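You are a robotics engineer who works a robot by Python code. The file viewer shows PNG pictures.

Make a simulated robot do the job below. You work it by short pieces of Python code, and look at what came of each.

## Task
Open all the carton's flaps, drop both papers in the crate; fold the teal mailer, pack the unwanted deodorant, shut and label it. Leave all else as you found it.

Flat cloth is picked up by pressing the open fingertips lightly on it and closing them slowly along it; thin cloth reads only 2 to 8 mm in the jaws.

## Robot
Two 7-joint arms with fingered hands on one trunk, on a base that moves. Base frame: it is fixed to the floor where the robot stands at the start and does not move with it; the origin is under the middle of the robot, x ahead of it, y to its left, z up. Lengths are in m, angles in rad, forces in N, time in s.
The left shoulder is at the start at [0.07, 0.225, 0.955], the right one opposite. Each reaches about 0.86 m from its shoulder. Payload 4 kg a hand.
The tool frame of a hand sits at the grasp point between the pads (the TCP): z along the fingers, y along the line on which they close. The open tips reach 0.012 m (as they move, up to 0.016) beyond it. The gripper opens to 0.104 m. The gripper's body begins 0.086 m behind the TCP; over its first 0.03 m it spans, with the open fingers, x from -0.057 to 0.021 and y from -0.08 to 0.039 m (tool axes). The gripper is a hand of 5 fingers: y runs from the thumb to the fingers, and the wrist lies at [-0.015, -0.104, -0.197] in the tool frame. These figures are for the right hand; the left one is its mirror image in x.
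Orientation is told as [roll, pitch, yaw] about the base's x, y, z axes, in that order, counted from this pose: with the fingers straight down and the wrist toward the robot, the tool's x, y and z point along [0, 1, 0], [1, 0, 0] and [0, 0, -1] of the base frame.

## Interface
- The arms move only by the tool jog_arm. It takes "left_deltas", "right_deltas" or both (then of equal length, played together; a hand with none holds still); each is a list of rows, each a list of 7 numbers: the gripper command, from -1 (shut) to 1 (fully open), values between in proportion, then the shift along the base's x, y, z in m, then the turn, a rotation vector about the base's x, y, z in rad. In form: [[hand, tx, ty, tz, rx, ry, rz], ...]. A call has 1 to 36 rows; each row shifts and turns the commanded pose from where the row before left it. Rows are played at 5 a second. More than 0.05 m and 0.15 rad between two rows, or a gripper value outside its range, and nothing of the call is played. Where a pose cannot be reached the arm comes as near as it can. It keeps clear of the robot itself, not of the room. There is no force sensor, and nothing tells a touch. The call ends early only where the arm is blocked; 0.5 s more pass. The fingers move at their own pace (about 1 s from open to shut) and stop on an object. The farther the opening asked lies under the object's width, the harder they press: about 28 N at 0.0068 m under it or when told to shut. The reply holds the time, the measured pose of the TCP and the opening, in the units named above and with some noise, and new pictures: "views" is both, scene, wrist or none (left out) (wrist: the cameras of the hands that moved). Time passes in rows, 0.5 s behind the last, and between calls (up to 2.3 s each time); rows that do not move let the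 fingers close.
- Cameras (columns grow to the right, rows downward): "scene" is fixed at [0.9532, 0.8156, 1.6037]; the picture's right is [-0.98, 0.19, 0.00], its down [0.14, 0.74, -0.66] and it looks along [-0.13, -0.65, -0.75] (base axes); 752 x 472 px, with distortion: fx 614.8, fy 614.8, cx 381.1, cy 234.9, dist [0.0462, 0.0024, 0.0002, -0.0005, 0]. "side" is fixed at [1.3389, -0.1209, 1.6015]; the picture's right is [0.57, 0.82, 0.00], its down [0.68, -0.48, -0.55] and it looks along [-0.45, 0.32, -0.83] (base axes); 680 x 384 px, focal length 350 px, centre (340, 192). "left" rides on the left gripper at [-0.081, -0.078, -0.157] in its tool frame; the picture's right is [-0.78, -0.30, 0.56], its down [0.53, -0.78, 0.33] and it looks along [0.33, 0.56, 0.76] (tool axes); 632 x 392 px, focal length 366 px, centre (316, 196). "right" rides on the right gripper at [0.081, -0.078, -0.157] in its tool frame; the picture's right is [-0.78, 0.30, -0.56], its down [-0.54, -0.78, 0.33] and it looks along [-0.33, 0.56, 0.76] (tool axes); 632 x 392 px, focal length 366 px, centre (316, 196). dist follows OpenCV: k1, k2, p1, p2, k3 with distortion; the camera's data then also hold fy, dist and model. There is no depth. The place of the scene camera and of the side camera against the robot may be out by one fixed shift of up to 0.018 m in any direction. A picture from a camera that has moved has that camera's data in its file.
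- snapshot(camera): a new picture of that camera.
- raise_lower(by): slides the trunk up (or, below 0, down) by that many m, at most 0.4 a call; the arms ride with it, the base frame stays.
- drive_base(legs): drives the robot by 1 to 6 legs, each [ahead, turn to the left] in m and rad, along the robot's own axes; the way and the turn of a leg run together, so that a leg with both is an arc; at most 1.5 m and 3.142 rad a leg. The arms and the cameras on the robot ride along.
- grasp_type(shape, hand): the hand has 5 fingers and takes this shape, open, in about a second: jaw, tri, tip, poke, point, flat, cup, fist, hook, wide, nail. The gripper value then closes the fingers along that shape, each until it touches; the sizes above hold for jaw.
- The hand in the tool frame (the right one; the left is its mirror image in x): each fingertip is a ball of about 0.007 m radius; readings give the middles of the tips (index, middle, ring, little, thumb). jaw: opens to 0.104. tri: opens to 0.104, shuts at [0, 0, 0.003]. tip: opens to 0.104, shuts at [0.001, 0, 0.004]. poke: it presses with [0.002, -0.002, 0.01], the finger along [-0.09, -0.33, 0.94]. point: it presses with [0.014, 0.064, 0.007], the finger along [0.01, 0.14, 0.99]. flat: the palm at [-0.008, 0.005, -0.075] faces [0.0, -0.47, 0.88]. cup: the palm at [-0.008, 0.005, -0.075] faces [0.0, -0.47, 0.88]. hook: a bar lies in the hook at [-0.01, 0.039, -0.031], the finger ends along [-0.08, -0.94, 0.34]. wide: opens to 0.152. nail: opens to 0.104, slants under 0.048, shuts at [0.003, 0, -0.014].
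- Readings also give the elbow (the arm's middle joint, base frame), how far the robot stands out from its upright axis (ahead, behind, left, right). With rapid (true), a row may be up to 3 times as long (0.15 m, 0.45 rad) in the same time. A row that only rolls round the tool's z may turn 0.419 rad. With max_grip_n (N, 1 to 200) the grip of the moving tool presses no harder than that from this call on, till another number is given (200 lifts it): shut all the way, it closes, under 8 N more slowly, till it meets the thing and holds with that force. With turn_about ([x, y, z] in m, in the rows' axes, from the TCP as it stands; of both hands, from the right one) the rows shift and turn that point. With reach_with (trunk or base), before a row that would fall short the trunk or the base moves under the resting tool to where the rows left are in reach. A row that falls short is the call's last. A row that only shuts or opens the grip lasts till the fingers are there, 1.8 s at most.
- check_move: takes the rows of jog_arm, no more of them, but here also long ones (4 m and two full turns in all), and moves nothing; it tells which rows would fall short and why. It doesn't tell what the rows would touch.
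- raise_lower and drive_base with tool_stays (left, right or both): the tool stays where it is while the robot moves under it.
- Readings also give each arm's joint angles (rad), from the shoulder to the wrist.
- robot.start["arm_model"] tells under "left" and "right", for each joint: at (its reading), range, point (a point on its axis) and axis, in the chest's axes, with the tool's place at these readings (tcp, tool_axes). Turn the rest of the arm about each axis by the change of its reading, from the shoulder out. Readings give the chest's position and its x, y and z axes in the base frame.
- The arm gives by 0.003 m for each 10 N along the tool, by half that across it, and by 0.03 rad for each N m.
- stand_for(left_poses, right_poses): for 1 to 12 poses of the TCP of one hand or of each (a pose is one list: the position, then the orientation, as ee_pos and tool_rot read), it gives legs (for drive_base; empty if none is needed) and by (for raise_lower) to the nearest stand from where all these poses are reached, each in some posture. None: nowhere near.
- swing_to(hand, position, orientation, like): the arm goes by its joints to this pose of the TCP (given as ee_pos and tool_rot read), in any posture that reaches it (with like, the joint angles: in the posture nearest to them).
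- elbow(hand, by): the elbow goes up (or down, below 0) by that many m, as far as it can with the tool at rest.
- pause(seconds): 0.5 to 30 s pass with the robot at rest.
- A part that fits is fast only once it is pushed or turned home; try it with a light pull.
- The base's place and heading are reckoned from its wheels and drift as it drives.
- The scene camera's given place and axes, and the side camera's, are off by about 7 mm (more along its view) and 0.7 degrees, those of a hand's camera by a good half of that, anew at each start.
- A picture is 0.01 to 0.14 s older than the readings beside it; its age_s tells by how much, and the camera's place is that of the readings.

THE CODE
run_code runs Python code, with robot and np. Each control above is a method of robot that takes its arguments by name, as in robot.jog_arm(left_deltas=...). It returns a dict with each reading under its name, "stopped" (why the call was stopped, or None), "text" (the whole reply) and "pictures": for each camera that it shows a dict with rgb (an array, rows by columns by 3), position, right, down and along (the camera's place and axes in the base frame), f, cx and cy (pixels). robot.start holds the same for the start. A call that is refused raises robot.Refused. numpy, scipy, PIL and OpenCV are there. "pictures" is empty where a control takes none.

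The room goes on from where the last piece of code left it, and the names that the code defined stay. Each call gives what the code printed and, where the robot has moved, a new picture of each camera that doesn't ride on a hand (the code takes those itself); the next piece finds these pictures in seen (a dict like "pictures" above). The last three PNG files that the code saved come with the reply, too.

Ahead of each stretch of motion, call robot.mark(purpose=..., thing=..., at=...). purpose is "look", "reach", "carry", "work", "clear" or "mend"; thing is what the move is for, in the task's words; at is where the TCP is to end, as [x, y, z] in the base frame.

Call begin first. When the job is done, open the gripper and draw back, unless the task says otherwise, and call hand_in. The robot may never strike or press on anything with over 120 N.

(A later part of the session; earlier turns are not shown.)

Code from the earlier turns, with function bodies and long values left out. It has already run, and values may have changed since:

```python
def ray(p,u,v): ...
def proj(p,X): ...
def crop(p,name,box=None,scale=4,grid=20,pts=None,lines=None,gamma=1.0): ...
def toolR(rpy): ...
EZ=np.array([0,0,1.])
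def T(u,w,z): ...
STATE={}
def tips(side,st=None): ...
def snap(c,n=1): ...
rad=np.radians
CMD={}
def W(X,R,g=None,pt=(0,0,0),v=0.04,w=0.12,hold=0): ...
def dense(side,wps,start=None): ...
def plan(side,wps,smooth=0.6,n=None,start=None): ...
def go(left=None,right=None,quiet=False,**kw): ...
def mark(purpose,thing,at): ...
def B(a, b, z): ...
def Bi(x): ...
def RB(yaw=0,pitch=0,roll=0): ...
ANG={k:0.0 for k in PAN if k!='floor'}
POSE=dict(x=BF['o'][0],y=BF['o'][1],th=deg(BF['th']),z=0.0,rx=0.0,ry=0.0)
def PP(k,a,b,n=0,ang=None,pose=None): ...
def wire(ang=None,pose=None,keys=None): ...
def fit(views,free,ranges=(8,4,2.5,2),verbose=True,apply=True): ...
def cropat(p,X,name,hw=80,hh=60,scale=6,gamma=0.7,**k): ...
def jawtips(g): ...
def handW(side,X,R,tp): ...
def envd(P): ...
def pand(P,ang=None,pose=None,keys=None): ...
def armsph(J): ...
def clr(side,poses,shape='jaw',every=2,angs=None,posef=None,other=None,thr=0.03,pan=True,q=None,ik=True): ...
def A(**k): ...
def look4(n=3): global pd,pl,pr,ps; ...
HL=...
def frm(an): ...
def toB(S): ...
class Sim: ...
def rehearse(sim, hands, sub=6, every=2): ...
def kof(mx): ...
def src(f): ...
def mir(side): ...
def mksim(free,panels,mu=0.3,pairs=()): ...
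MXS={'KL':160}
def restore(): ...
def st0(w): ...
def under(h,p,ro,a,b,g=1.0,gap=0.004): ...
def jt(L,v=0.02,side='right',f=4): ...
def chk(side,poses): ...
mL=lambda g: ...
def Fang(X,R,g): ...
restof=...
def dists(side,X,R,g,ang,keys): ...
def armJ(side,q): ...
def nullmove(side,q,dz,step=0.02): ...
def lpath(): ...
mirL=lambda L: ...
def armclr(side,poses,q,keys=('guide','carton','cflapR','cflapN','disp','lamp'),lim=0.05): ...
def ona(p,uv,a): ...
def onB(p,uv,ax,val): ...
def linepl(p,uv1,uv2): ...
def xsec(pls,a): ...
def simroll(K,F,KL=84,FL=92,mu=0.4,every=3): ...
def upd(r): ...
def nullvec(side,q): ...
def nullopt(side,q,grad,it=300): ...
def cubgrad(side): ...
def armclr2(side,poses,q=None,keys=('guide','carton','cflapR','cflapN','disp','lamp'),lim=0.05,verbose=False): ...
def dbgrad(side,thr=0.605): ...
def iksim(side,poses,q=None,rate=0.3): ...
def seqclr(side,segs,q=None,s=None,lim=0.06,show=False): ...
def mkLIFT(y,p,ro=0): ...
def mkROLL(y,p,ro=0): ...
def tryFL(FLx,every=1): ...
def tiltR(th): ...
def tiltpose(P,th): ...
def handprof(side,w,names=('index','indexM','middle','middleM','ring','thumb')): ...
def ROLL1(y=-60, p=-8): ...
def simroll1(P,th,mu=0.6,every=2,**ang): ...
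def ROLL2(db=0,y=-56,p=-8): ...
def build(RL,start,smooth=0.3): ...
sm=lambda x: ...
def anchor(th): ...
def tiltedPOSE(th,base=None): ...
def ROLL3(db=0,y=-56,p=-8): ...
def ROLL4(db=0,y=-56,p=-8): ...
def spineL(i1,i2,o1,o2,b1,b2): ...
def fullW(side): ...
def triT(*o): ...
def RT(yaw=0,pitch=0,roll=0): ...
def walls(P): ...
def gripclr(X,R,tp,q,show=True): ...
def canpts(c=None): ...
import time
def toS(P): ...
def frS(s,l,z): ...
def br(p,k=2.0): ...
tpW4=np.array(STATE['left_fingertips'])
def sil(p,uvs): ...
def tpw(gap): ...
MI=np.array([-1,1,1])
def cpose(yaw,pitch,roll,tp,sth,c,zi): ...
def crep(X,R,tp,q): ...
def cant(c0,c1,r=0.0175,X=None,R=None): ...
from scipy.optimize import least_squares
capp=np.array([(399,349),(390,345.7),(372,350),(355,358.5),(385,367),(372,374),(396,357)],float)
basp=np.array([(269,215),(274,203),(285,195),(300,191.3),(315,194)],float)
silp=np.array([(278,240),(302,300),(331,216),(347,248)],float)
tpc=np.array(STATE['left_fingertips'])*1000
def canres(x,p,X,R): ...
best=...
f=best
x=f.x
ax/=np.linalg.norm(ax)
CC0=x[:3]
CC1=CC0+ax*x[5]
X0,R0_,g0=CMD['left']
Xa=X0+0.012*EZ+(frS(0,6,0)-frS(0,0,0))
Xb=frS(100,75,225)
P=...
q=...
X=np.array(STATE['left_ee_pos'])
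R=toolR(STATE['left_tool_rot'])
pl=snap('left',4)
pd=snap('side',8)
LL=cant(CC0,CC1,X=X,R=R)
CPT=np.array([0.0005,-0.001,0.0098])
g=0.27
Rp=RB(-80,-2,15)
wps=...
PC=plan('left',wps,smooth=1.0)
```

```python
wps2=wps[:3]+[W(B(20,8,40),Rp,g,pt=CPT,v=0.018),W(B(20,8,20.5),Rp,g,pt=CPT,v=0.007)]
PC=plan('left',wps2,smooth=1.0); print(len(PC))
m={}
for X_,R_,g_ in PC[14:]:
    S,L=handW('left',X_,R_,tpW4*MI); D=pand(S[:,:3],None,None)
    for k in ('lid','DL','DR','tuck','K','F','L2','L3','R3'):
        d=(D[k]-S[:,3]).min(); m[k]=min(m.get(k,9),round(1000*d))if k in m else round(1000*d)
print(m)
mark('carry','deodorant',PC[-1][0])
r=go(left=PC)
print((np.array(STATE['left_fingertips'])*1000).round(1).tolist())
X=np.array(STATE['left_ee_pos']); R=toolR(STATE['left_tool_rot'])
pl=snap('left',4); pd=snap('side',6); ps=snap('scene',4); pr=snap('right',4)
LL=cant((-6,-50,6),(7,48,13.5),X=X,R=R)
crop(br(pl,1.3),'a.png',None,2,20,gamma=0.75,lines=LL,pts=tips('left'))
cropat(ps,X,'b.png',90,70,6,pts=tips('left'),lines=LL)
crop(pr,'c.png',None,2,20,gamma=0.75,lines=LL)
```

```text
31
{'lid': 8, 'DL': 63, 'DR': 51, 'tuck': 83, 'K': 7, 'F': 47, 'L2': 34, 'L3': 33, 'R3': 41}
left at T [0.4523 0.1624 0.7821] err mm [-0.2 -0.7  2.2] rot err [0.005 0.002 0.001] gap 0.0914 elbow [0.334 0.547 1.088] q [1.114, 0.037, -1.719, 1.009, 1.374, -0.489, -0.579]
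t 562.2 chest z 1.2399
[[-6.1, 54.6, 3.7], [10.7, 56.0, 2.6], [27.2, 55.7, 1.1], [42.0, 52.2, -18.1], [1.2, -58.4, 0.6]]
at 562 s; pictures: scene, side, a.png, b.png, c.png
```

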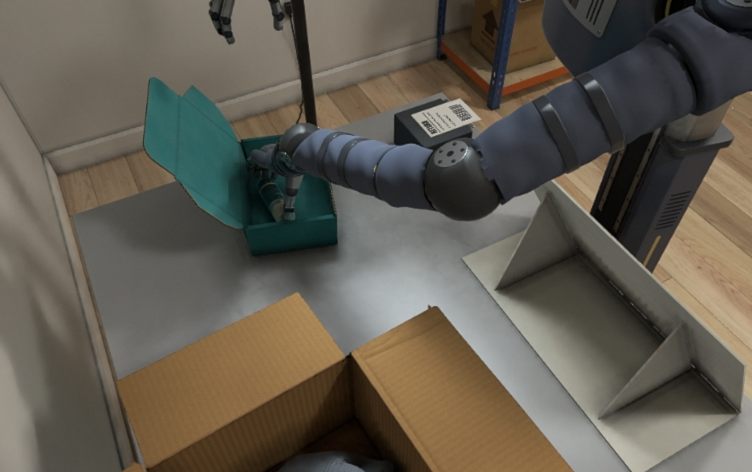

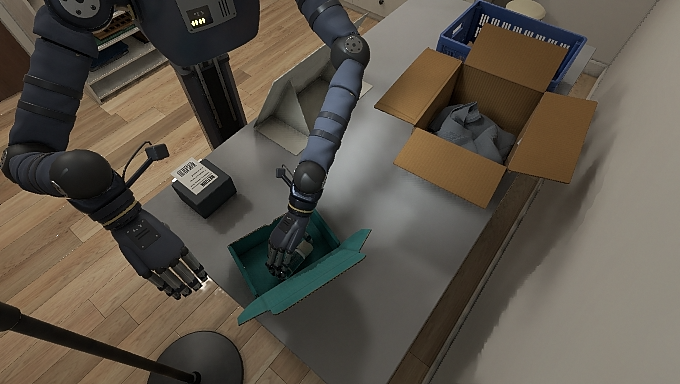

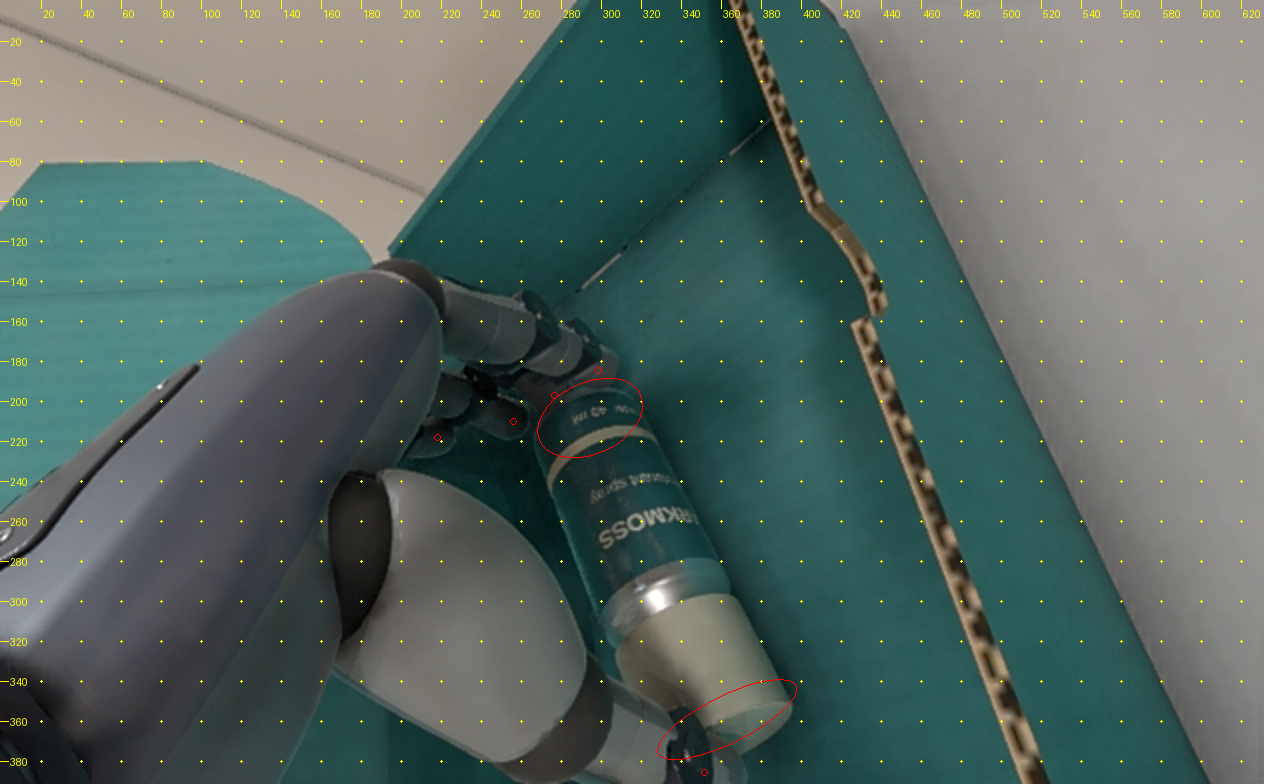

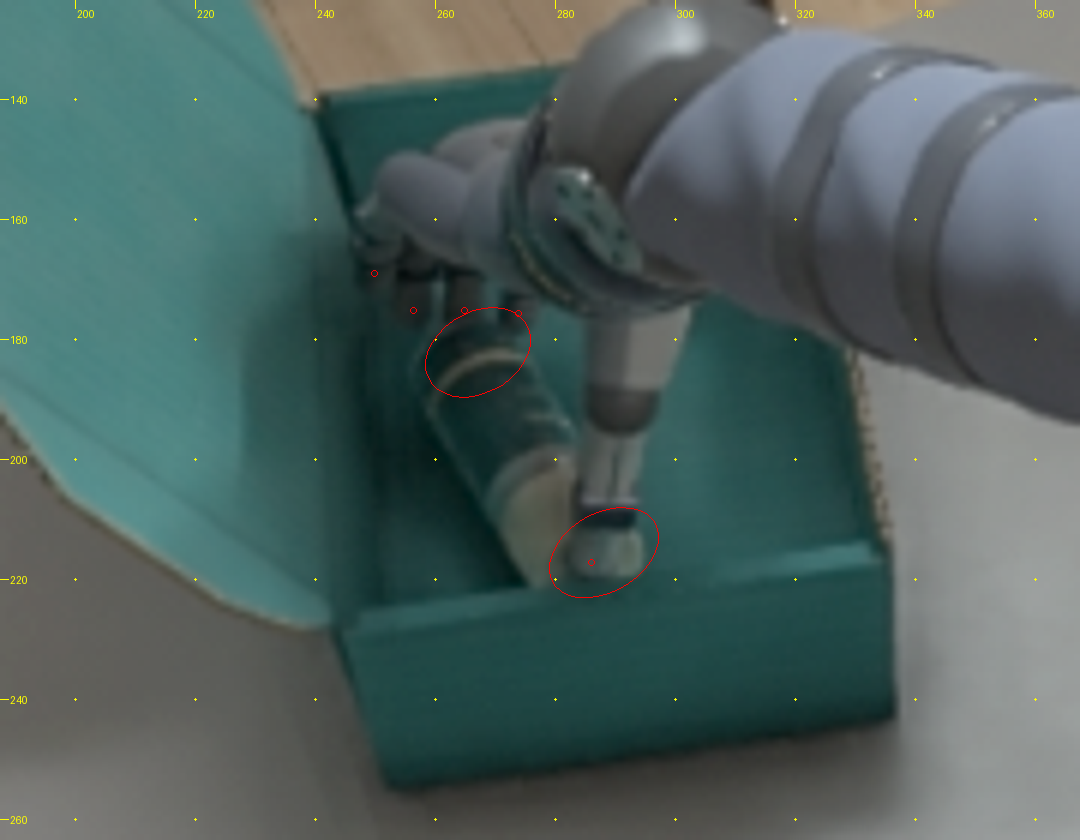

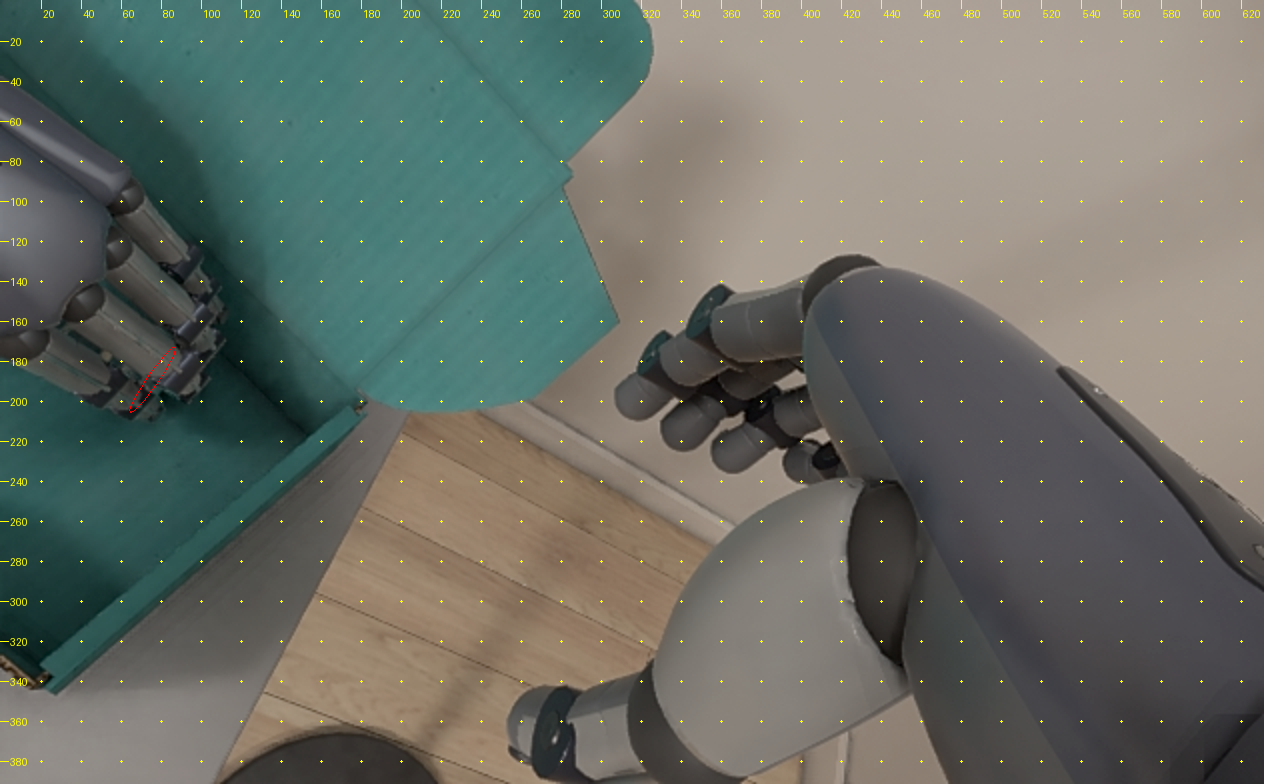

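```python
X0,R0_,g0=CMD['left']
mark('clear','deodorant',X0+0.004*EZ)
P=[(X0+0.001*EZ*i,R0_,g_) for i,g_ in ((1,0.38),(2,0.5),(3,0.62),(4,0.68))]
r=go(left=P,max_grip_n=200)
print((np.array(STATE['left_fingertips'])*1000).round(1).tolist())
pl=snap('left',4); ps=snap('scene',4)
crop(br(pl,1.3),'a.png',None,2,20,gamma=0.75,lines=LL,pts=tips('left'))
cropat(ps,X,'b.png',90,70,6,pts=tips('left'),lines=LL)
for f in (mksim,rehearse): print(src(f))
import inspect
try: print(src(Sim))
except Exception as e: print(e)
print(MXS)
```

```text
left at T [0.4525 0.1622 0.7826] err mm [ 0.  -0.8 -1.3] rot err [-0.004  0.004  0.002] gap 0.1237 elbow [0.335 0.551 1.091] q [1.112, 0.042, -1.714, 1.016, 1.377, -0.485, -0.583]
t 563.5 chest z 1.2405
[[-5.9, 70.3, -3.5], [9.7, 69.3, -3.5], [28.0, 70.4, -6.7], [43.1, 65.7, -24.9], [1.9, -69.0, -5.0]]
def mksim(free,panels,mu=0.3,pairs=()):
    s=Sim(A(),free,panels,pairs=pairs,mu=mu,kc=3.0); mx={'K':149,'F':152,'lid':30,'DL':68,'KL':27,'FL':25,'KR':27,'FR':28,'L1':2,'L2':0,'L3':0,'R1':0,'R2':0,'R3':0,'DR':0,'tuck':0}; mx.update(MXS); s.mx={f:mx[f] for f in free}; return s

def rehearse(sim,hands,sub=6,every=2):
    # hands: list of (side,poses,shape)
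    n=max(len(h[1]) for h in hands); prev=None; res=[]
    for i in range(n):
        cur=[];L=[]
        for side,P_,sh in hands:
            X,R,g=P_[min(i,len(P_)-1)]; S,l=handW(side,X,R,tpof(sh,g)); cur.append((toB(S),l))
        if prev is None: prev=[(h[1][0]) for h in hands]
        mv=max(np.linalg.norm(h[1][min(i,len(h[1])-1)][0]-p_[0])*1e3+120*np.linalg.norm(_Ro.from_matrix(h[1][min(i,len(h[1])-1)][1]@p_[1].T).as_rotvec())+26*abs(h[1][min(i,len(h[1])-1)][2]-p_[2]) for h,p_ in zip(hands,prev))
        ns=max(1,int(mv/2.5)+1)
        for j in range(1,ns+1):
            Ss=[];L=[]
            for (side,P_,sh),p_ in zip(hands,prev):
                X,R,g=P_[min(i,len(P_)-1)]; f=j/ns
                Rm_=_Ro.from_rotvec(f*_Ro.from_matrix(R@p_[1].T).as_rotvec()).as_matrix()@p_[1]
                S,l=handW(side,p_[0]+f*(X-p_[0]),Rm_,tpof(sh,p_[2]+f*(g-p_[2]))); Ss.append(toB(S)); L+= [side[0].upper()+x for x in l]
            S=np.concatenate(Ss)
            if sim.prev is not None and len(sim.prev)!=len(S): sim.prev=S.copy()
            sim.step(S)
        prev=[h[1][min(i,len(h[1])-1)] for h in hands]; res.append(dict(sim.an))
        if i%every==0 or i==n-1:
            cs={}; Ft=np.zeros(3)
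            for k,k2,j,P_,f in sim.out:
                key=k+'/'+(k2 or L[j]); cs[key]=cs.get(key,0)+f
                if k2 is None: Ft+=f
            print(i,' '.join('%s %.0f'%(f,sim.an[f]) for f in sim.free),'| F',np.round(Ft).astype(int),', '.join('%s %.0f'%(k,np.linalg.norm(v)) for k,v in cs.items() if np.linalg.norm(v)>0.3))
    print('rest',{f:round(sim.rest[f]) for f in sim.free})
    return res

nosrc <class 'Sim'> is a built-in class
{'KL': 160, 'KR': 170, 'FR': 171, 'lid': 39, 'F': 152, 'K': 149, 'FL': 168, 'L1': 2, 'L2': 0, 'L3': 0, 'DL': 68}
at 564 s; pictures: scene, side, a.png, b.png
```

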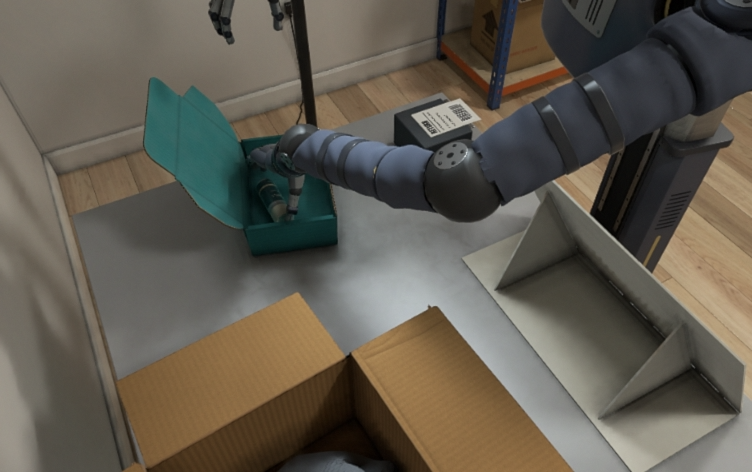

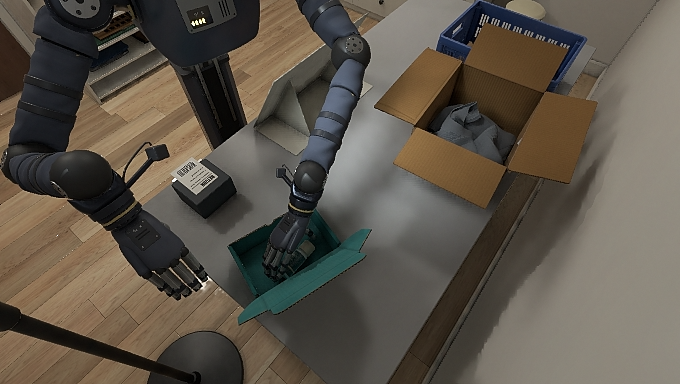

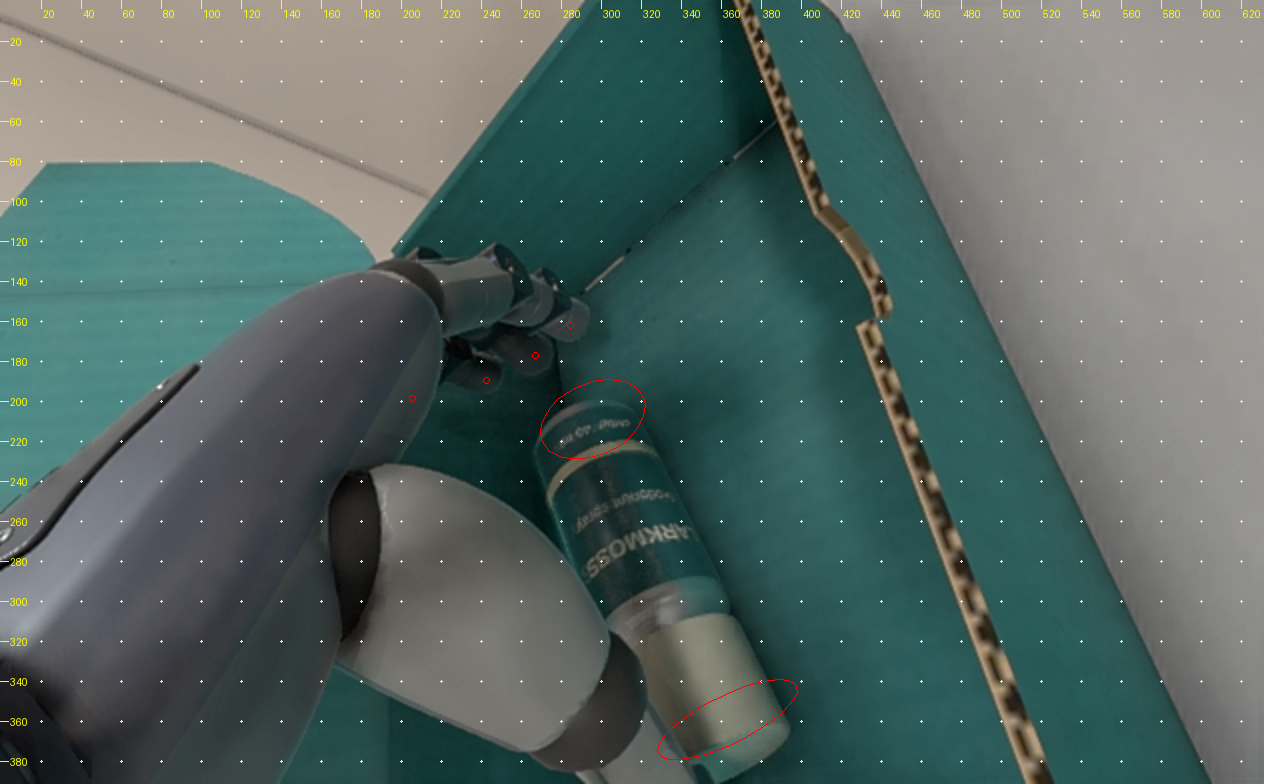

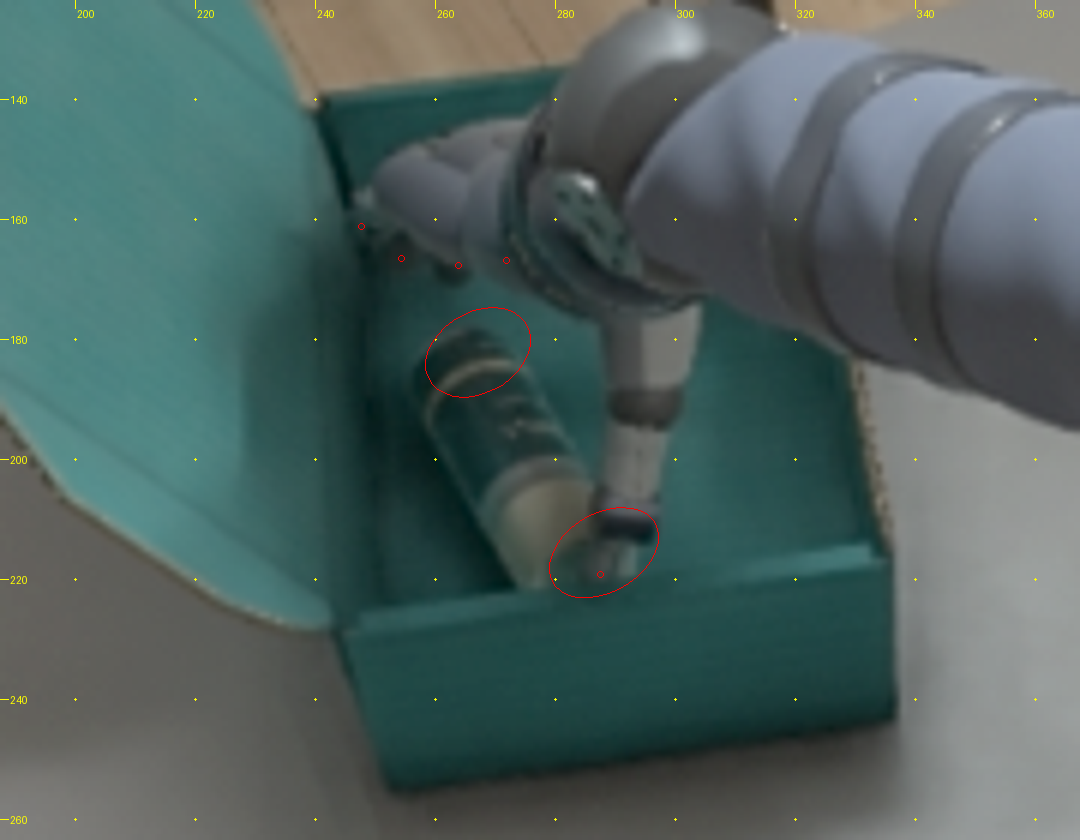

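```python
look4(6)
print([ (np.round(j['range'],2).tolist()) for j in robot.start['arm_model']['left']['joints']] if 'joints' in robot.start['arm_model']['left'] else robot.start['arm_model']['left'])
a_,p_=fit([ps,pd,pr],['x','y','th','lid','DL','DR','tuck'],apply=False)
print(POSE,{k:round(float(ANG[k]),1) for k in ('K','F','lid','DL','DR','tuck')})
def canB(c0,c1,r=17.3):
    c0=np.array([*c0,2.4+r]);c1=np.array([*c1,2.4+r]); ax=(c1-c0)/np.linalg.norm(c1-c0); e=np.cross(ax,EZ)
    return [np.array([B(*(c+r*(np.cos(t)*e+np.sin(t)*EZ))) for t in np.linspace(0,2*np.pi,25)]) for c in (c0,c1)]
CB=((14,62),(39,-36))
crop(br(pl,1.4),'a.png',None,2,20,gamma=0.75,lines=canB(*CB)+wire(keys=['F','R3','K']))
cropat(ps,B(40,0,60),'b.png',110,90,5,lines=canB(*CB)+wire(keys=['F','lid','DL','DR','tuck','L1']))
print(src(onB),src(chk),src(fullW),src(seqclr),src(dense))
```

```text
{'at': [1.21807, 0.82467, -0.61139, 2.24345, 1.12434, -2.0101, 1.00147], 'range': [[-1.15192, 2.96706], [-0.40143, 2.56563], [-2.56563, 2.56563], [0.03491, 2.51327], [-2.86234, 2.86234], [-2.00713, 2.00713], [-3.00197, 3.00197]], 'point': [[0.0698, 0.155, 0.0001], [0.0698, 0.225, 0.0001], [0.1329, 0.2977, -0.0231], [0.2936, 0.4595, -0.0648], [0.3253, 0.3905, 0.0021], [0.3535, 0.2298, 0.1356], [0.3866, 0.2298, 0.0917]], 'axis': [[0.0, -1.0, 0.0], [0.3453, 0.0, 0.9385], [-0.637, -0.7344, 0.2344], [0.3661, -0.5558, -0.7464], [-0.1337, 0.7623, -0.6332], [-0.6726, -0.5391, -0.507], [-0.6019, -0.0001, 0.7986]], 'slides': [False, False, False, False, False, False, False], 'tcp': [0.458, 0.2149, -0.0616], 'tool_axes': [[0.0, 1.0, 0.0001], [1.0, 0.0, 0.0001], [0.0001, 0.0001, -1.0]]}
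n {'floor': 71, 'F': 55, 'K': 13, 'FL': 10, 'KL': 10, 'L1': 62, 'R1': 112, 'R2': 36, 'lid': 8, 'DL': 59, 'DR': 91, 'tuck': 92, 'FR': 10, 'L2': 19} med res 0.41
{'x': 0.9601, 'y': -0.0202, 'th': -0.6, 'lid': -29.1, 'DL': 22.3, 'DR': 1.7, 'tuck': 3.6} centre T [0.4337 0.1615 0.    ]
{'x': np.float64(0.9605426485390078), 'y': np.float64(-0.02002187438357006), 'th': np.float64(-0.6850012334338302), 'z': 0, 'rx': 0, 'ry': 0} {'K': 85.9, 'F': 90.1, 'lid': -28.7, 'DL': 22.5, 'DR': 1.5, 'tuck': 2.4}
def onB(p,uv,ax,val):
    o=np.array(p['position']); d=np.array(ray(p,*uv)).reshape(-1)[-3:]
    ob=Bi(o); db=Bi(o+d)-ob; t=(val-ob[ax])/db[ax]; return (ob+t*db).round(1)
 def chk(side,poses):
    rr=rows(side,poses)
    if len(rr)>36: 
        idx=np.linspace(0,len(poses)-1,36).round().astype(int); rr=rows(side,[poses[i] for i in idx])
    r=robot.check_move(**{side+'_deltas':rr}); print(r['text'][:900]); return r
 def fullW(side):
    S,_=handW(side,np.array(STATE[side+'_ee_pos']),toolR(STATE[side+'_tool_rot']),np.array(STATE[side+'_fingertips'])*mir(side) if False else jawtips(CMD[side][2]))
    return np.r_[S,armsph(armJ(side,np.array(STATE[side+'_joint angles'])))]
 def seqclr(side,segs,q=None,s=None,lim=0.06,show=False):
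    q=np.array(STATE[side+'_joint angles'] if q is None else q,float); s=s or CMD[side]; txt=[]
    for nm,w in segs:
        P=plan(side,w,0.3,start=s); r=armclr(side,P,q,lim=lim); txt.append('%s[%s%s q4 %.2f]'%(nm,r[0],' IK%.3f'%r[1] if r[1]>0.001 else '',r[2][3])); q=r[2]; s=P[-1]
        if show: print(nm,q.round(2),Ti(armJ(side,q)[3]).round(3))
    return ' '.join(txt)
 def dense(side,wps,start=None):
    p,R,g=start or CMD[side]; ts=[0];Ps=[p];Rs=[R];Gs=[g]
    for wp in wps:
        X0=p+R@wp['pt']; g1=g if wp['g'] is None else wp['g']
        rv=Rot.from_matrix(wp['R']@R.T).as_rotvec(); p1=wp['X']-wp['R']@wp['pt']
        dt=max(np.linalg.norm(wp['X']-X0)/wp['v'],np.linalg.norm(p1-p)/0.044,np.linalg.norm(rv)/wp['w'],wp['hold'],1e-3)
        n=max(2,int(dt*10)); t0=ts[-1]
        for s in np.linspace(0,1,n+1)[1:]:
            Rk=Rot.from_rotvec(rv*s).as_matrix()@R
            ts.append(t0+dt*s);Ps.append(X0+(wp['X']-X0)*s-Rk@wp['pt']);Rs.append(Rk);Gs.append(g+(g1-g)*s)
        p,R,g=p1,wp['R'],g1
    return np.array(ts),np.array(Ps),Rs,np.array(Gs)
at 564 s; pictures: a.png, b.png
```

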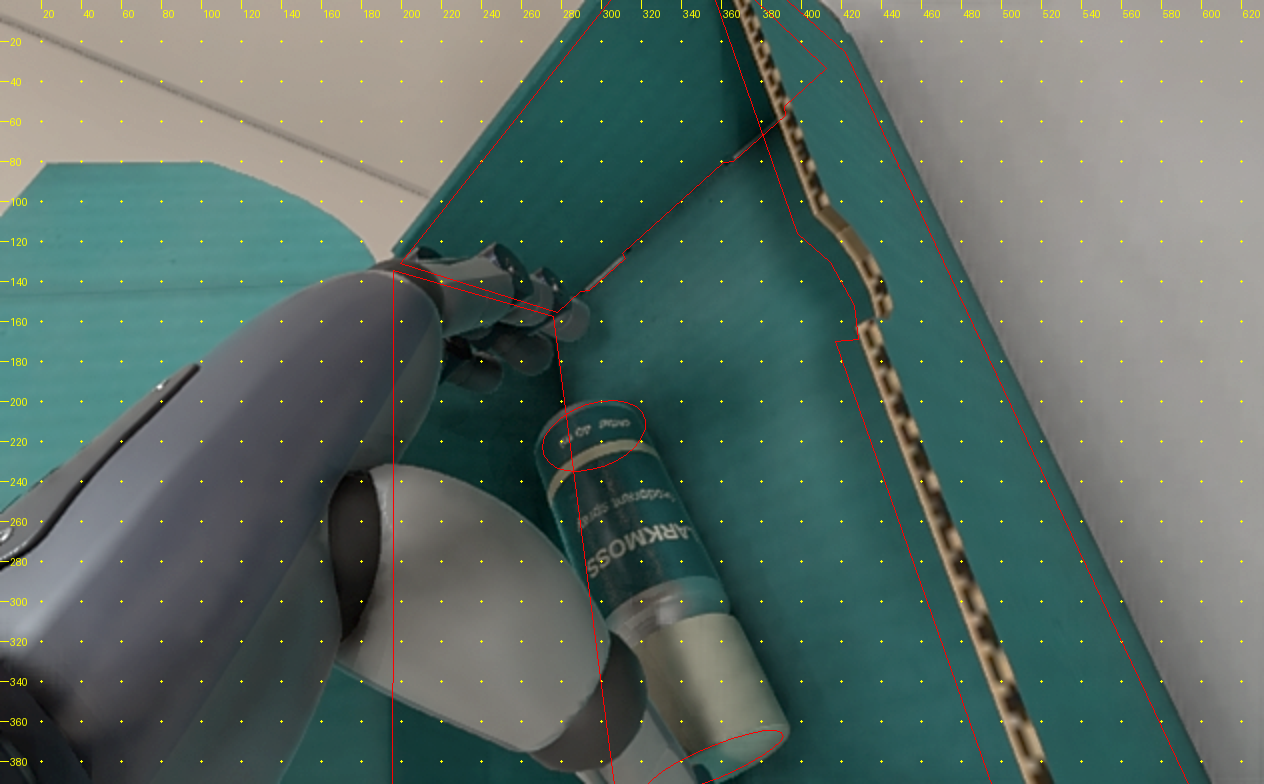

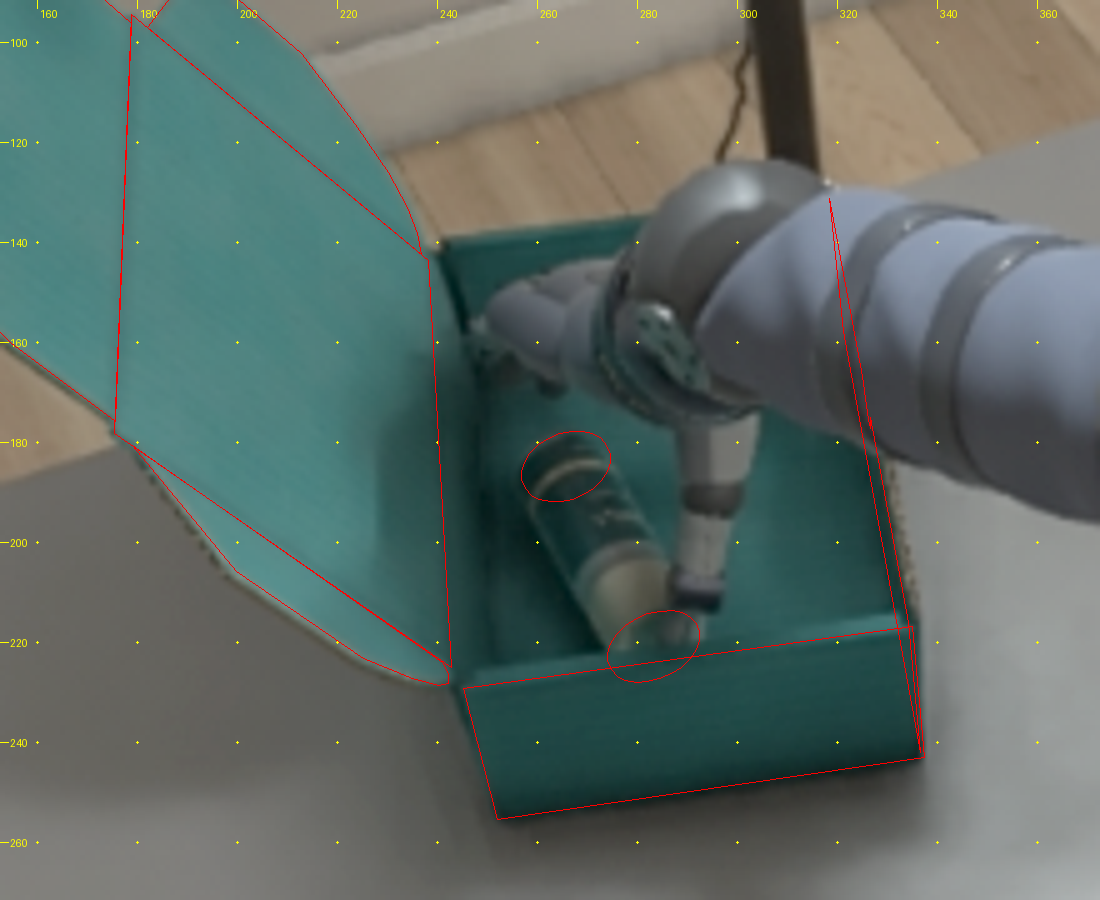

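```python
def LP(s,b,n,phi=None):
    an=A() if phi is None else A(lid=180-ANG['K']-phi)
    return PP('lid',142+s,b,n,an)
PHI0=180-ANG['K']-ANG['lid']; print(PHI0,Bi(LP(0,0,0)),Bi(LP(68,105,0)),Bi(LP(68,105,50)))
def thW(side,X,R,g,v=0.012,w=0.1): return W(X,R,g=g,pt=jawtips(g)[4]*mir(side),v=v,w=w)
def ikq(side,X,R,q=None,n=14):
    q0=np.array(STATE[side+'_joint angles'] if q is None else q,float)
    s0=CMD[side] if q is None else None
    P=plan(side,[W(X,R,0)],0.3)
    o=iksim(side,P+[P[-1]]*4,q0); return o[-1]
for side,sg in (('left',1),('right',-1)):
  for yaw,pit,ro in [(0,33,58),(0,20,58),(0,10,58),(15,25,58),(-15,25,58),(0,25,75),(0,25,45),(0,10,75)]:
    R=RB(sg*yaw,pit,-sg*ro); out=[]
    for b,n,g in ((153,3,-0.4),(60,20,-0.7)):
        w=thW(side,LP(70,sg*b,n),R,g); X=st0(w)[0]; q,J,e=ikq(side,X,R)
        S,L=handW(side,X,R,jawtips(g)); A_=armsph(J); S=np.r_[S,A_]; L=np.r_[L,['arm']*len(A_)]; D=envd(S[:,:3])
        out.append('%s e%.3f %s'%(q.round(2).tolist(),e,' '.join('%s/%s %.0f'%(k,L[(d-S[:,3]).argmin()],1000*(d-S[:,3]).min()) for k,d in D.items() if (d-S[:,3]).min()<0.06)))
    print(side,(yaw,pit,ro),' || '.join(out))
```

```text
122.7674163352963 [78.873   0.     69.0252] [115.6767 105.     126.2046] [ 73.6329 105.     153.2661]
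left (0, 33, 58) [1.14, 0.02, -0.97, 0.2, 1.78, -1.01, 0.31] e0.007  || [1.1, 0.01, -1.17, 0.49, 1.78, -0.87, 0.61] e0.000 
left (0, 20, 58) [1.02, 0.16, -0.99, 0.55, 1.79, -0.81, 0.29] e0.000 cflapR/wrist 52 || [1.05, 0.14, -1.26, 0.77, 1.76, -0.61, 0.61] e0.000 
left (0, 10, 58) [0.95, 0.23, -0.98, 0.72, 1.8, -0.67, 0.2] e0.000 guide/arm 54 cflapR/wrist 43 || [1.02, 0.2, -1.3, 0.89, 1.75, -0.44, 0.55] e0.000 
left (15, 25, 58) [1.07, 0.34, -1.39, 0.9, 1.74, -0.5, 0.93] e0.000 cflapR/wrist 54 || [1.09, 0.24, -1.45, 1.02, 1.33, -0.46, 1.43] e0.000 
left (-15, 25, 58) [1.11, 0.01, -0.7, 0.24, 1.56, -1.11, 0.05] e0.031  || [1.15, -0.12, -0.97, 0.2, 1.78, -1.01, 0.12] e0.015 
left (0, 25, 75) [0.94, 0.09, -0.64, 0.39, 1.81, -0.89, 0.18] e0.000 guide/arm 52 cflapR/wrist 3 cflapN/arm 59 || [0.87, 0.09, -0.9, 0.71, 1.79, -0.66, 0.49] e0.000 guide/arm 34 cflapR/arm 47
left (0, 25, 45) [1.18, 0.05, -1.2, 0.33, 1.78, -0.94, 0.31] e0.000  || [1.19, 0.03, -1.4, 0.6, 1.73, -0.8, 0.66] e0.000 
left (0, 10, 75) [0.84, 0.09, -0.48, 0.5, 1.83, -0.83, -0.12] e0.000 guide/arm 30 carton/arm 51 cflapR/wrist -13 cflapN/arm 38 || [0.77, 0.07, -0.73, 0.77, 1.81, -0.59, 0.13] e0.000 guide/arm 11 cflapR/arm 35 cflapN/arm 52
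right (0, 33, 58) [1.04, 0.42, -0.25, 0.24, 1.3, -1.31, 0.1] e0.007  || [0.78, 0.41, -0.3, 0.83, 1.28, -1.28, 0.5] e0.000 
right (0, 20, 58) [0.86, 0.46, -0.15, 0.53, 1.35, -1.23, 0.03] e0.000  || [0.65, 0.39, -0.18, 1.0, 1.24, -1.16, 0.38] e0.000 
right (0, 10, 58) [0.74, 0.46, -0.07, 0.69, 1.4, -1.16, -0.06] e0.000  || [0.56, 0.38, -0.12, 1.09, 1.27, -1.06, 0.25] e0.000 
right (15, 25, 58) [0.63, 0.48, -0.07, 0.91, 1.21, -1.12, 0.48] e0.000  || [0.51, 0.39, -0.14, 1.23, 1.04, -1.08, 0.78] e0.000 
right (-15, 25, 58) [1.08, 0.41, -0.26, 0.18, 1.32, -1.38, -0.19] e0.030  || [0.97, 0.34, -0.36, 0.46, 1.39, -1.35, 0.04] e0.000 
right (0, 25, 75) [0.98, 0.43, -0.08, 0.13, 1.53, -1.26, -0.09] e0.002  || [0.6, 0.36, -0.07, 0.9, 1.43, -1.14, 0.38] e0.000 
right (0, 25, 45) [0.96, 0.45, -0.31, 0.5, 1.2, -1.28, 0.1] e0.000  || [0.78, 0.42, -0.35, 0.96, 1.13, -1.27, 0.46] e0.000 
right (0, 10, 75) [0.86, 0.42, 0.05, 0.29, 1.6, -1.23, -0.3] e0.000  || [0.54, 0.32, 0.01, 0.94, 1.52, -1.07, 0.08] e0.000
at 564 s; pictures: none, as the robot has not moved
```

```python
def gg(gap): return gap/52.-1
def wrap(side,L,ori=(3,18,54),s0=72,v=0.011):
    sg=1 if side=='left' else -1; R=RB(sg*ori[0],ori[1],-sg*ori[2])
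    return [thW(side,LP(s0,sg*b,n),R,gg(gap),v=(x[0] if x else v)) for b,n,gap,*x in L]
WL=[(185,-4,50),(152,0,50),(148,22,50),(136,39,50),(114,48,50),(90,46,48),(70,34,30),(60,22,16),(59,18,11)]
w=wrap('left',WL); P=plan('left',w[1:],0.4,start=st0(w[0])); print(len(P))
for mu in (0.0,0.7):
    sim=mksim(['lid','DL'],['lid','DL','tuck'],mu=mu)
    res=rehearse(sim,[('left',P,'jaw')],every=1 if mu else 2)
```

```text
17
0 lid -29 DL 22 | F [0 0 0] 
2 lid -29 DL 22 | F [0 0 0] 
4 lid -10 DL 22 | F [0 0 0] 
6 lid -0 DL 22 | F [0 0 0] 
8 lid 2 DL 24 | F [0 0 0] 
10 lid 10 DL 23 | F [-1 -1  0] lid/Lthumb 0, DL/Lthumb 1
12 lid 13 DL 22 | F [-1  0  0] 
14 lid 9 DL 22 | F [-1  0  0] lid/LthumbP 0, DL/LthumbP 0
16 lid 4 DL 22 | F [0 0 0] 
rest {'lid': 2, 'DL': 22}
0 lid -29 DL 22 | F [0 0 0] 
1 lid -29 DL 22 | F [0 0 0] 
2 lid -29 DL 22 | F [0 0 0] 
3 lid -29 DL 22 | F [0 0 0] 
4 lid -10 DL 22 | F [0 0 0] 
5 lid -10 DL 22 | F [0 0 0] 
6 lid -0 DL 22 | F [0 0 0] 
7 lid 0 DL 22 | F [0 0 0] 
8 lid 2 DL 25 | F [0 0 0] 
9 lid 6 DL 26 | F [-1 -1  0] DL/Lthumb 1
10 lid 10 DL 23 | F [-1 -2  0] lid/Lthumb 1, DL/Lthumb 2
11 lid 12 DL 23 | F [-1 -2  0] lid/Lthumb 1, DL/Lthumb 1
12 lid 13 DL 22 | F [-1 -1  0] 
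13 lid 11 DL 22 | F [-1 -1  0] lid/LthumbM 1, lid/Lthumb 1
14 lid 9 DL 22 | F [-1 -1  0] lid/LthumbP 0, DL/LthumbP 0
15 lid 6 DL 22 | F [0 0 0] lid/LthumbP 0
16 lid 4 DL 22 | F [0 0 0] 
rest {'lid': 2, 'DL': 22}
at 564 s; pictures: none, as the robot has not moved
```

```python
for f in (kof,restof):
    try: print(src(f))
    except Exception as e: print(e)
print(HL,[ (m,round(float(kof(m)),2),round(float(restof(m)),1)) for m in (0,10,20,39,57,68,92,131,152,170)])
def Yof(m): return float(np.interp(m,[0,11.5,39,57,92,131,152,170,190],[11.5,11.5,24,32,48,65,69,72,74]))
def Mof(m): return float(np.interp(m,[0,11.5,39,92,170],[170,170,230,310,420]))/226.   # N mm per mm
def _step2(s,S):
    kk=np.array([Mof(s.mx[f])/rad(Yof(s.mx[f]))*HL2[f]*s.ks.get(f,1) for f in s.free])
    for it in range(80):
        Fr=frm(s.an); C_=s.contacts(Fr,S)
        g=-kk*np.radians([s.an[f]-s.rest[f] for f in s.free]); Hh=np.diag(kk); out=[]
        for k,k2,j,P_,n,pen,kc,cp in C_:
            J=s.jac(Fr,k,P_)-s.jac(Fr,k2,P_); Jn=n@J; f=kc*pen*n; g=g+kc*pen*Jn; Hh=Hh+kc*np.outer(Jn,Jn)
            if s.mu>0 and s.Fprev is not None:
                Pp=s.Fprev[k][1]+s.Fprev[k][0]@cp; u=P_-Pp
                if k2 is None: u=u-(S[j,:3]-s.prev[j,:3])-(np.cross(s.om[j],P_-S[j,:3]) if getattr(s,'om',None) is not None else 0)
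                else: u=u-(P_-(s.Fprev[k2][1]+s.Fprev[k2][0]@((P_-Fr[k2][1])@Fr[k2][0])))
                u=u-n*(u@n); c=s.mu*kc*pen/(np.linalg.norm(u)+0.08); Jt=J-np.outer(n,Jn)
                g=g-c*(u@Jt); Hh=Hh+c*Jt.T@Jt; f=f-c*u
            out.append((k,k2,j,P_,f))
        d=np.degrees(np.linalg.solve(Hh,g)); m=np.abs(d).max(); d*=min(1,(1.0 if it<10 else 0.3)/(m+1e-9))*(1 if it<6 else 0.5)
        for f,x in zip(s.free,d): s.an[f]+=x
        if m<0.01: break
    for f in s.free:
        s.mx[f]=max(s.mx[f],abs(s.an[f])); Y=Yof(s.mx[f])
        s.rest[f]=float(np.clip(s.rest[f],s.an[f]-Y,s.an[f]+Y))
    s.prev=S.copy(); s.Fprev=frm(s.an); s.out=out
HL2={'lid':210,'DL':134,'DR':134,'tuck':200,'K':226,'F':226}
MX2={'lid':56,'DL':68,'DR':0,'tuck':0,'K':149,'F':152}
class Sim2(Sim):
    step=_step2
def mk2(free,panels,mu=0.7,ang=None,ks={},mx={}):
    s=Sim2(ang or A(),free,panels,mu=mu,kc=3.0); s.mx={f:{**MX2,**mx}[f] for f in free}; s.ks=ks; return s
for mu in (0.2,0.7):
    sim=mk2(['lid','DL'],['lid','DL','tuck'],mu=mu)
    res=rehearse(sim,[('left',P,'jaw')],every=1)
```

```text
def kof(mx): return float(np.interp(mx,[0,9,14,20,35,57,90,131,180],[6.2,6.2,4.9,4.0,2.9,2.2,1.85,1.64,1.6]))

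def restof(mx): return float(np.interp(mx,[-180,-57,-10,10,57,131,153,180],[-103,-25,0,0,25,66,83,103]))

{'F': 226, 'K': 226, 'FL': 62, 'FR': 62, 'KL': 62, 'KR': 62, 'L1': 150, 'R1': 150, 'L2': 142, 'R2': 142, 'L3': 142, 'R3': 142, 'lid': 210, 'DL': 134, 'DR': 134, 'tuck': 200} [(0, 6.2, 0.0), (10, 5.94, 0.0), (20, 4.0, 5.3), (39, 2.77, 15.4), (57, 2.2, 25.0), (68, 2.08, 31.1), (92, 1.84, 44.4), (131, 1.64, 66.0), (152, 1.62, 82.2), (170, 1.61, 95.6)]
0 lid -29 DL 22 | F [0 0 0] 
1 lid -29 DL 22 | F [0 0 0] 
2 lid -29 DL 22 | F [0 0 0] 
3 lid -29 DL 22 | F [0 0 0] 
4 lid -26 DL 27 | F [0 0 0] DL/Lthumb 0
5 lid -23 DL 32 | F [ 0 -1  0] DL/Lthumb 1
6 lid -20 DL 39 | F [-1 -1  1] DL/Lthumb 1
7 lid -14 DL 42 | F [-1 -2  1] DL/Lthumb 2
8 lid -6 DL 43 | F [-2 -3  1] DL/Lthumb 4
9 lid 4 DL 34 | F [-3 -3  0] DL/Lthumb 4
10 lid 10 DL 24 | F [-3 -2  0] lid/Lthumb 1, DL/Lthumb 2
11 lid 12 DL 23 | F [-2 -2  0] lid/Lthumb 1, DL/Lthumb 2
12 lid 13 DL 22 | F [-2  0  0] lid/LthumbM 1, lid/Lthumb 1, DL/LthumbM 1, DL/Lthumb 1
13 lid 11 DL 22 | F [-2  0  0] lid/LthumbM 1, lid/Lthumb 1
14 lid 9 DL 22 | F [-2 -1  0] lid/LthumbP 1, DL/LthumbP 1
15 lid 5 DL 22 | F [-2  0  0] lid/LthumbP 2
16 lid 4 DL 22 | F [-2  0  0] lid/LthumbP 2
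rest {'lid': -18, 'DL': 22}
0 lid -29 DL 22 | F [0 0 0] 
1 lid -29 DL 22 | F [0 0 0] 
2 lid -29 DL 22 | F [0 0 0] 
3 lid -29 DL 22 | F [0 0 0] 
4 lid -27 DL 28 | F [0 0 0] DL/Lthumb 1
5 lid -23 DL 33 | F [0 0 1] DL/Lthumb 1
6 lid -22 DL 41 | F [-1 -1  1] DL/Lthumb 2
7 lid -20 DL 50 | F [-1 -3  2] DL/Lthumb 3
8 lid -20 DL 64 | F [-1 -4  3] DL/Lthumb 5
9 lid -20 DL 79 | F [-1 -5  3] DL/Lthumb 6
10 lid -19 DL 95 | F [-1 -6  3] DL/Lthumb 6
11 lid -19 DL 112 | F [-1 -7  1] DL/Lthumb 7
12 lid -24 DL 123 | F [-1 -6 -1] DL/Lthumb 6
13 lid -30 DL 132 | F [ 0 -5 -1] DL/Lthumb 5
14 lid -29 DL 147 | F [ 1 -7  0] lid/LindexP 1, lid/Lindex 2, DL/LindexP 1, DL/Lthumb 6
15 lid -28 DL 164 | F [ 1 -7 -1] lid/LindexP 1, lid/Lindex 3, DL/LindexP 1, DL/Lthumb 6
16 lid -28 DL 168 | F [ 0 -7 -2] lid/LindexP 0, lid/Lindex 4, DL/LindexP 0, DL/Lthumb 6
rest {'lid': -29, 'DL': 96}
at 564 s; pictures: none, as the robot has not moved
```

```python
import io,contextlib
def quiet(f,*a,**k):
    with contextlib.redirect_stdout(io.StringIO()): return f(*a,**k)
def test(side,L,ori=(3,18,54),s0=67,cases=((0.35,1),(0.7,1),(1.0,1),(0.5,0.7),(0.7,1.6)),off=None):
    k='DL' if side=='left' else 'DR'; w=wrap(side,L,ori,s0); P=plan(side,w[1:],0.4,start=st0(w[0])); out=[]
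    if off is not None: P=[(X+np.array(off)/1000,R,g) for X,R,g in P]
    for mu,kl in cases:
        sim=mk2(['lid',k],['lid',k,'tuck'],mu=mu,ks={'lid':kl}); res=quiet(rehearse,sim,[(side,P,'jaw')],every=99)
        out.append('mu%.2f k%.1f: max %.0f rest %.0f lid[%.0f,%.0f]r%.0f'%(mu,kl,sim.mx[k],sim.rest[k],min(r['lid'] for r in res),max(r['lid'] for r in res),sim.rest['lid']))
    print(side,len(P),' | '.join(out))
t0=time.time()
WL=[(185,-2,50),(157,4,50),(154,28,50),(141,47,50),(116,55,52),(91,50,50),(71,36,32),(60,23,17),(58,19,12)]
WR=[(185,-22,50),(158,-12,50),(158,12,50),(153,33,50),(140,50,50),(116,56,52),(91,50,50),(71,36,32),(60,23,17),(58,19,12)]
test('left',WL); test('right',WR); print(time.time()-t0)
```

```text
left 17 mu0.35 k1.0: max 168 rest 96 lid[-31,-18]r-29 | mu0.70 k1.0: max 168 rest 96 lid[-30,-20]r-29 | mu1.00 k1.0: max 168 rest 96 lid[-29,-20]r-29 | mu0.50 k0.7: max 168 rest 96 lid[-30,-16]r-29 | mu0.70 k1.6: max 168 rest 96 lid[-30,-21]r-29
right 19 mu0.35 k1.0: max 168 rest 96 lid[-31,-10]r-29 | mu0.70 k1.0: max 168 rest 96 lid[-30,-13]r-29 | mu1.00 k1.0: max 168 rest 96 lid[-30,-13]r-29 | mu0.50 k0.7: max 35 rest 13 lid[-29,16]r-15 | mu0.70 k1.6: max 168 rest 96 lid[-30,-17]r-29
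13.421435356140137
at 564 s; pictures: none, as the robot has not moved
```

```python
def candist(side,X,R,g):
    S,L=handW(side,X,R,jawtips(g)); Q=toB(S); c0=np.array([*CB[0],19.7]); c1=np.array([*CB[1],19.7]); e=(c1-c0); Ln=np.linalg.norm(e); e/=Ln
    t=(Q[:,:3]-c0)@e; rr=np.linalg.norm(Q[:,:3]-c0-t[:,None]*e,axis=1); d=np.hypot(np.maximum(rr-17.5,0),np.maximum(np.maximum(-t,t-Ln),0))-Q[:,3]
    return round(d.min(),1),str(L[d.argmin()])
for a,y,ro in ((-44,91,2),(-42,92,3),(-46,90,3)):
    X,R,g=st0(jt([(a,-90,8,y,1,ro,1)])[0]); print(dists('right',X,R,g,None,['F','R3','R2','floor']),candist('right',X,R,g),[Bi(X+R@t).round(0).tolist() for t in jawtips(1)])
ANR=(-43,-90,0,91,1,2,1)
wR=jt([(-20,-190,215,40,0,0,0.6),(-38,-125,135,80,0,0,1)],v=0.03)+jt([(-42,-90,85,90,1,2,1,0.025),(-43,-90,22,91,1,2,1,0.02),(*ANR,0.008)])
wl=wrap('left',WL,s0=67)
sL=[CMD['left'][0],CMD['left'][1],gg(127.7)]
wL=[W(B(14,12,100),RB(-76,0,12),gg(122),v=0.02),W(B(0,135,170),RB(-45,8,-12),gg(80),v=0.04,w=0.135),W(B(70,222,160),RB(-14,14,-42),gg(50),v=0.04,w=0.135),wl[0]]
wL[-1]['v']=0.025; wL[-1]['w']=0.135
PLx=plan('left',wL,0.6,start=sL); PRx=plan('right',wR,0.6); print(len(PLx),len(PRx))
PRd=[tuple(CMD['right'])]*4+PRx
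def both(PL_,PR_,ql=None,qr=None):
    n=max(len(PL_),len(PR_)); PL_=PL_+[PL_[-1]]*(n-len(PL_)); PR_=PR_+[PR_[-1]]*(n-len(PR_)); ol=iksim('left',PL_,ql); orr=iksim('right',PR_,qr); out=[]
    for i in range(n):
        Sl,Ll=handW('left',*PL_[i][:2],jawtips(PL_[i][2])); Sr,Lr=handW('right',*PR_[i][:2],jawtips(PR_[i][2]))
        Al=armsph(ol[i][1]); Ar=armsph(orr[i][1]); Sl=np.r_[Sl,Al]; Sr=np.r_[Sr,Ar]; Ll=np.r_[Ll,['arm']*len(Al)]; Lr=np.r_[Lr,['arm']*len(Ar)]
        D=np.linalg.norm(Sl[:,None,:3]-Sr[None,:,:3],axis=2)-Sl[:,None,3]-Sr[None,:,3]; i1,i2=np.unravel_index(D.argmin(),D.shape); out.append((round(1000*D.min()),i,str(Ll[i1]),str(Lr[i2])))
    return sorted(out)[:3]
def panmin(side,P,keys=None,ang=None):
    m={}
    for i,(X,R,g) in enumerate(P):
        S,L=handW(side,X,R,jawtips(g)); D=pand(S[:,:3],ang[i] if isinstance(ang,list) else ang,None,keys)
        for k,d in D.items():
            d=d-S[:,3]
            if d.min()<m.get(k,(0.025,))[0]: m[k]=(d.min(),i,L[d.argmin()])
    return ' '.join('%s/%s@%d:%.0f'%(k,v[2],v[1],1000*v[0]) for k,v in m.items())
print(both(PLx,PRd)); print(panmin('left',PLx)); print(panmin('right',PRx))
print(armclr('left',PLx,None,lim=0.08)); print(armclr('right',PRx,None,lim=0.08))
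PW=plan('left',wl[1:],0.4,start=PLx[-1]); print(both(PLx+PW,PRd)); print(armclr('left',PLx+PW,None,lim=0.08))
```

```text
{'F': (np.float64(9.4), 'indexP'), 'R3': (np.float64(10.1), 'thumbM'), 'R2': (np.float64(16.5), 'thumbP'), 'floor': (np.float64(-6.1), 'middle')} (np.float64(0.2), 'little') [[-52.0, 29.0, 5.0], [-35.0, 29.0, 4.0], [-18.0, 30.0, 7.0], [-2.0, 28.0, 25.0], [-44.0, -90.0, 8.0]]
{'F': (np.float64(10.7), 'indexP'), 'R3': (np.float64(10.1), 'thumbM'), 'R2': (np.float64(16.5), 'thumbP'), 'floor': (np.float64(-6.2), 'middle')} (np.float64(-0.4), 'little') [[-52.0, 29.0, 5.0], [-35.0, 29.0, 3.0], [-18.0, 31.0, 6.0], [-2.0, 29.0, 25.0], [-42.0, -90.0, 8.0]]
{'F': (np.float64(10.2), 'indexP'), 'R3': (np.float64(10.1), 'thumbM'), 'R2': (np.float64(16.6), 'thumbP'), 'floor': (np.float64(-6.2), 'middle')} (np.float64(-0.2), 'little') [[-52.0, 29.0, 5.0], [-35.0, 29.0, 3.0], [-18.0, 30.0, 6.0], [-2.0, 27.0, 25.0], [-46.0, -90.0, 8.0]]
22 21
[(146, 4, 'middleP', 'index'), (147, 5, 'middleP', 'index'), (151, 3, 'middleP', 'index')]
floor/thumb@0:22 K/little@0:6 L3/thumb@2:23 lid/little@0:6 L2/thumb@2:24 DL/ringM@12:11
R1/thumbM@18:16 R2/thumb@14:12 R3/thumbM@19:10 F/indexP@20:10 FR/thumbM@17:14 floor/thumb@19:-8
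('guide/arm@0:75 cflapR/wrist@21:41', np.float64(0.0002), array([ 1.0516,  0.1961, -1.064 ,  0.5174,  1.8325, -0.7786,  0.2485]), np.float64(0.04158621073319306))
('', np.float64(0.0002), array([ 0.5616,  0.5415, -0.7653,  1.2848,  1.3616, -1.2039, -1.2078]), np.float64(0.12218261264907489))
[(111, 38, 'thumb', 'palm'), (112, 37, 'thumb', 'palm'), (113, 36, 'thumb', 'palm')]
('guide/arm@27:69 cflapR/wrist@21:41', np.float64(0.0002), array([ 1.0391,  0.1678, -1.2583,  0.8764,  1.518 , -0.5888,  0.8246]), np.float64(0.04158621073319306))
at 564 s; pictures: none, as the robot has not moved
```

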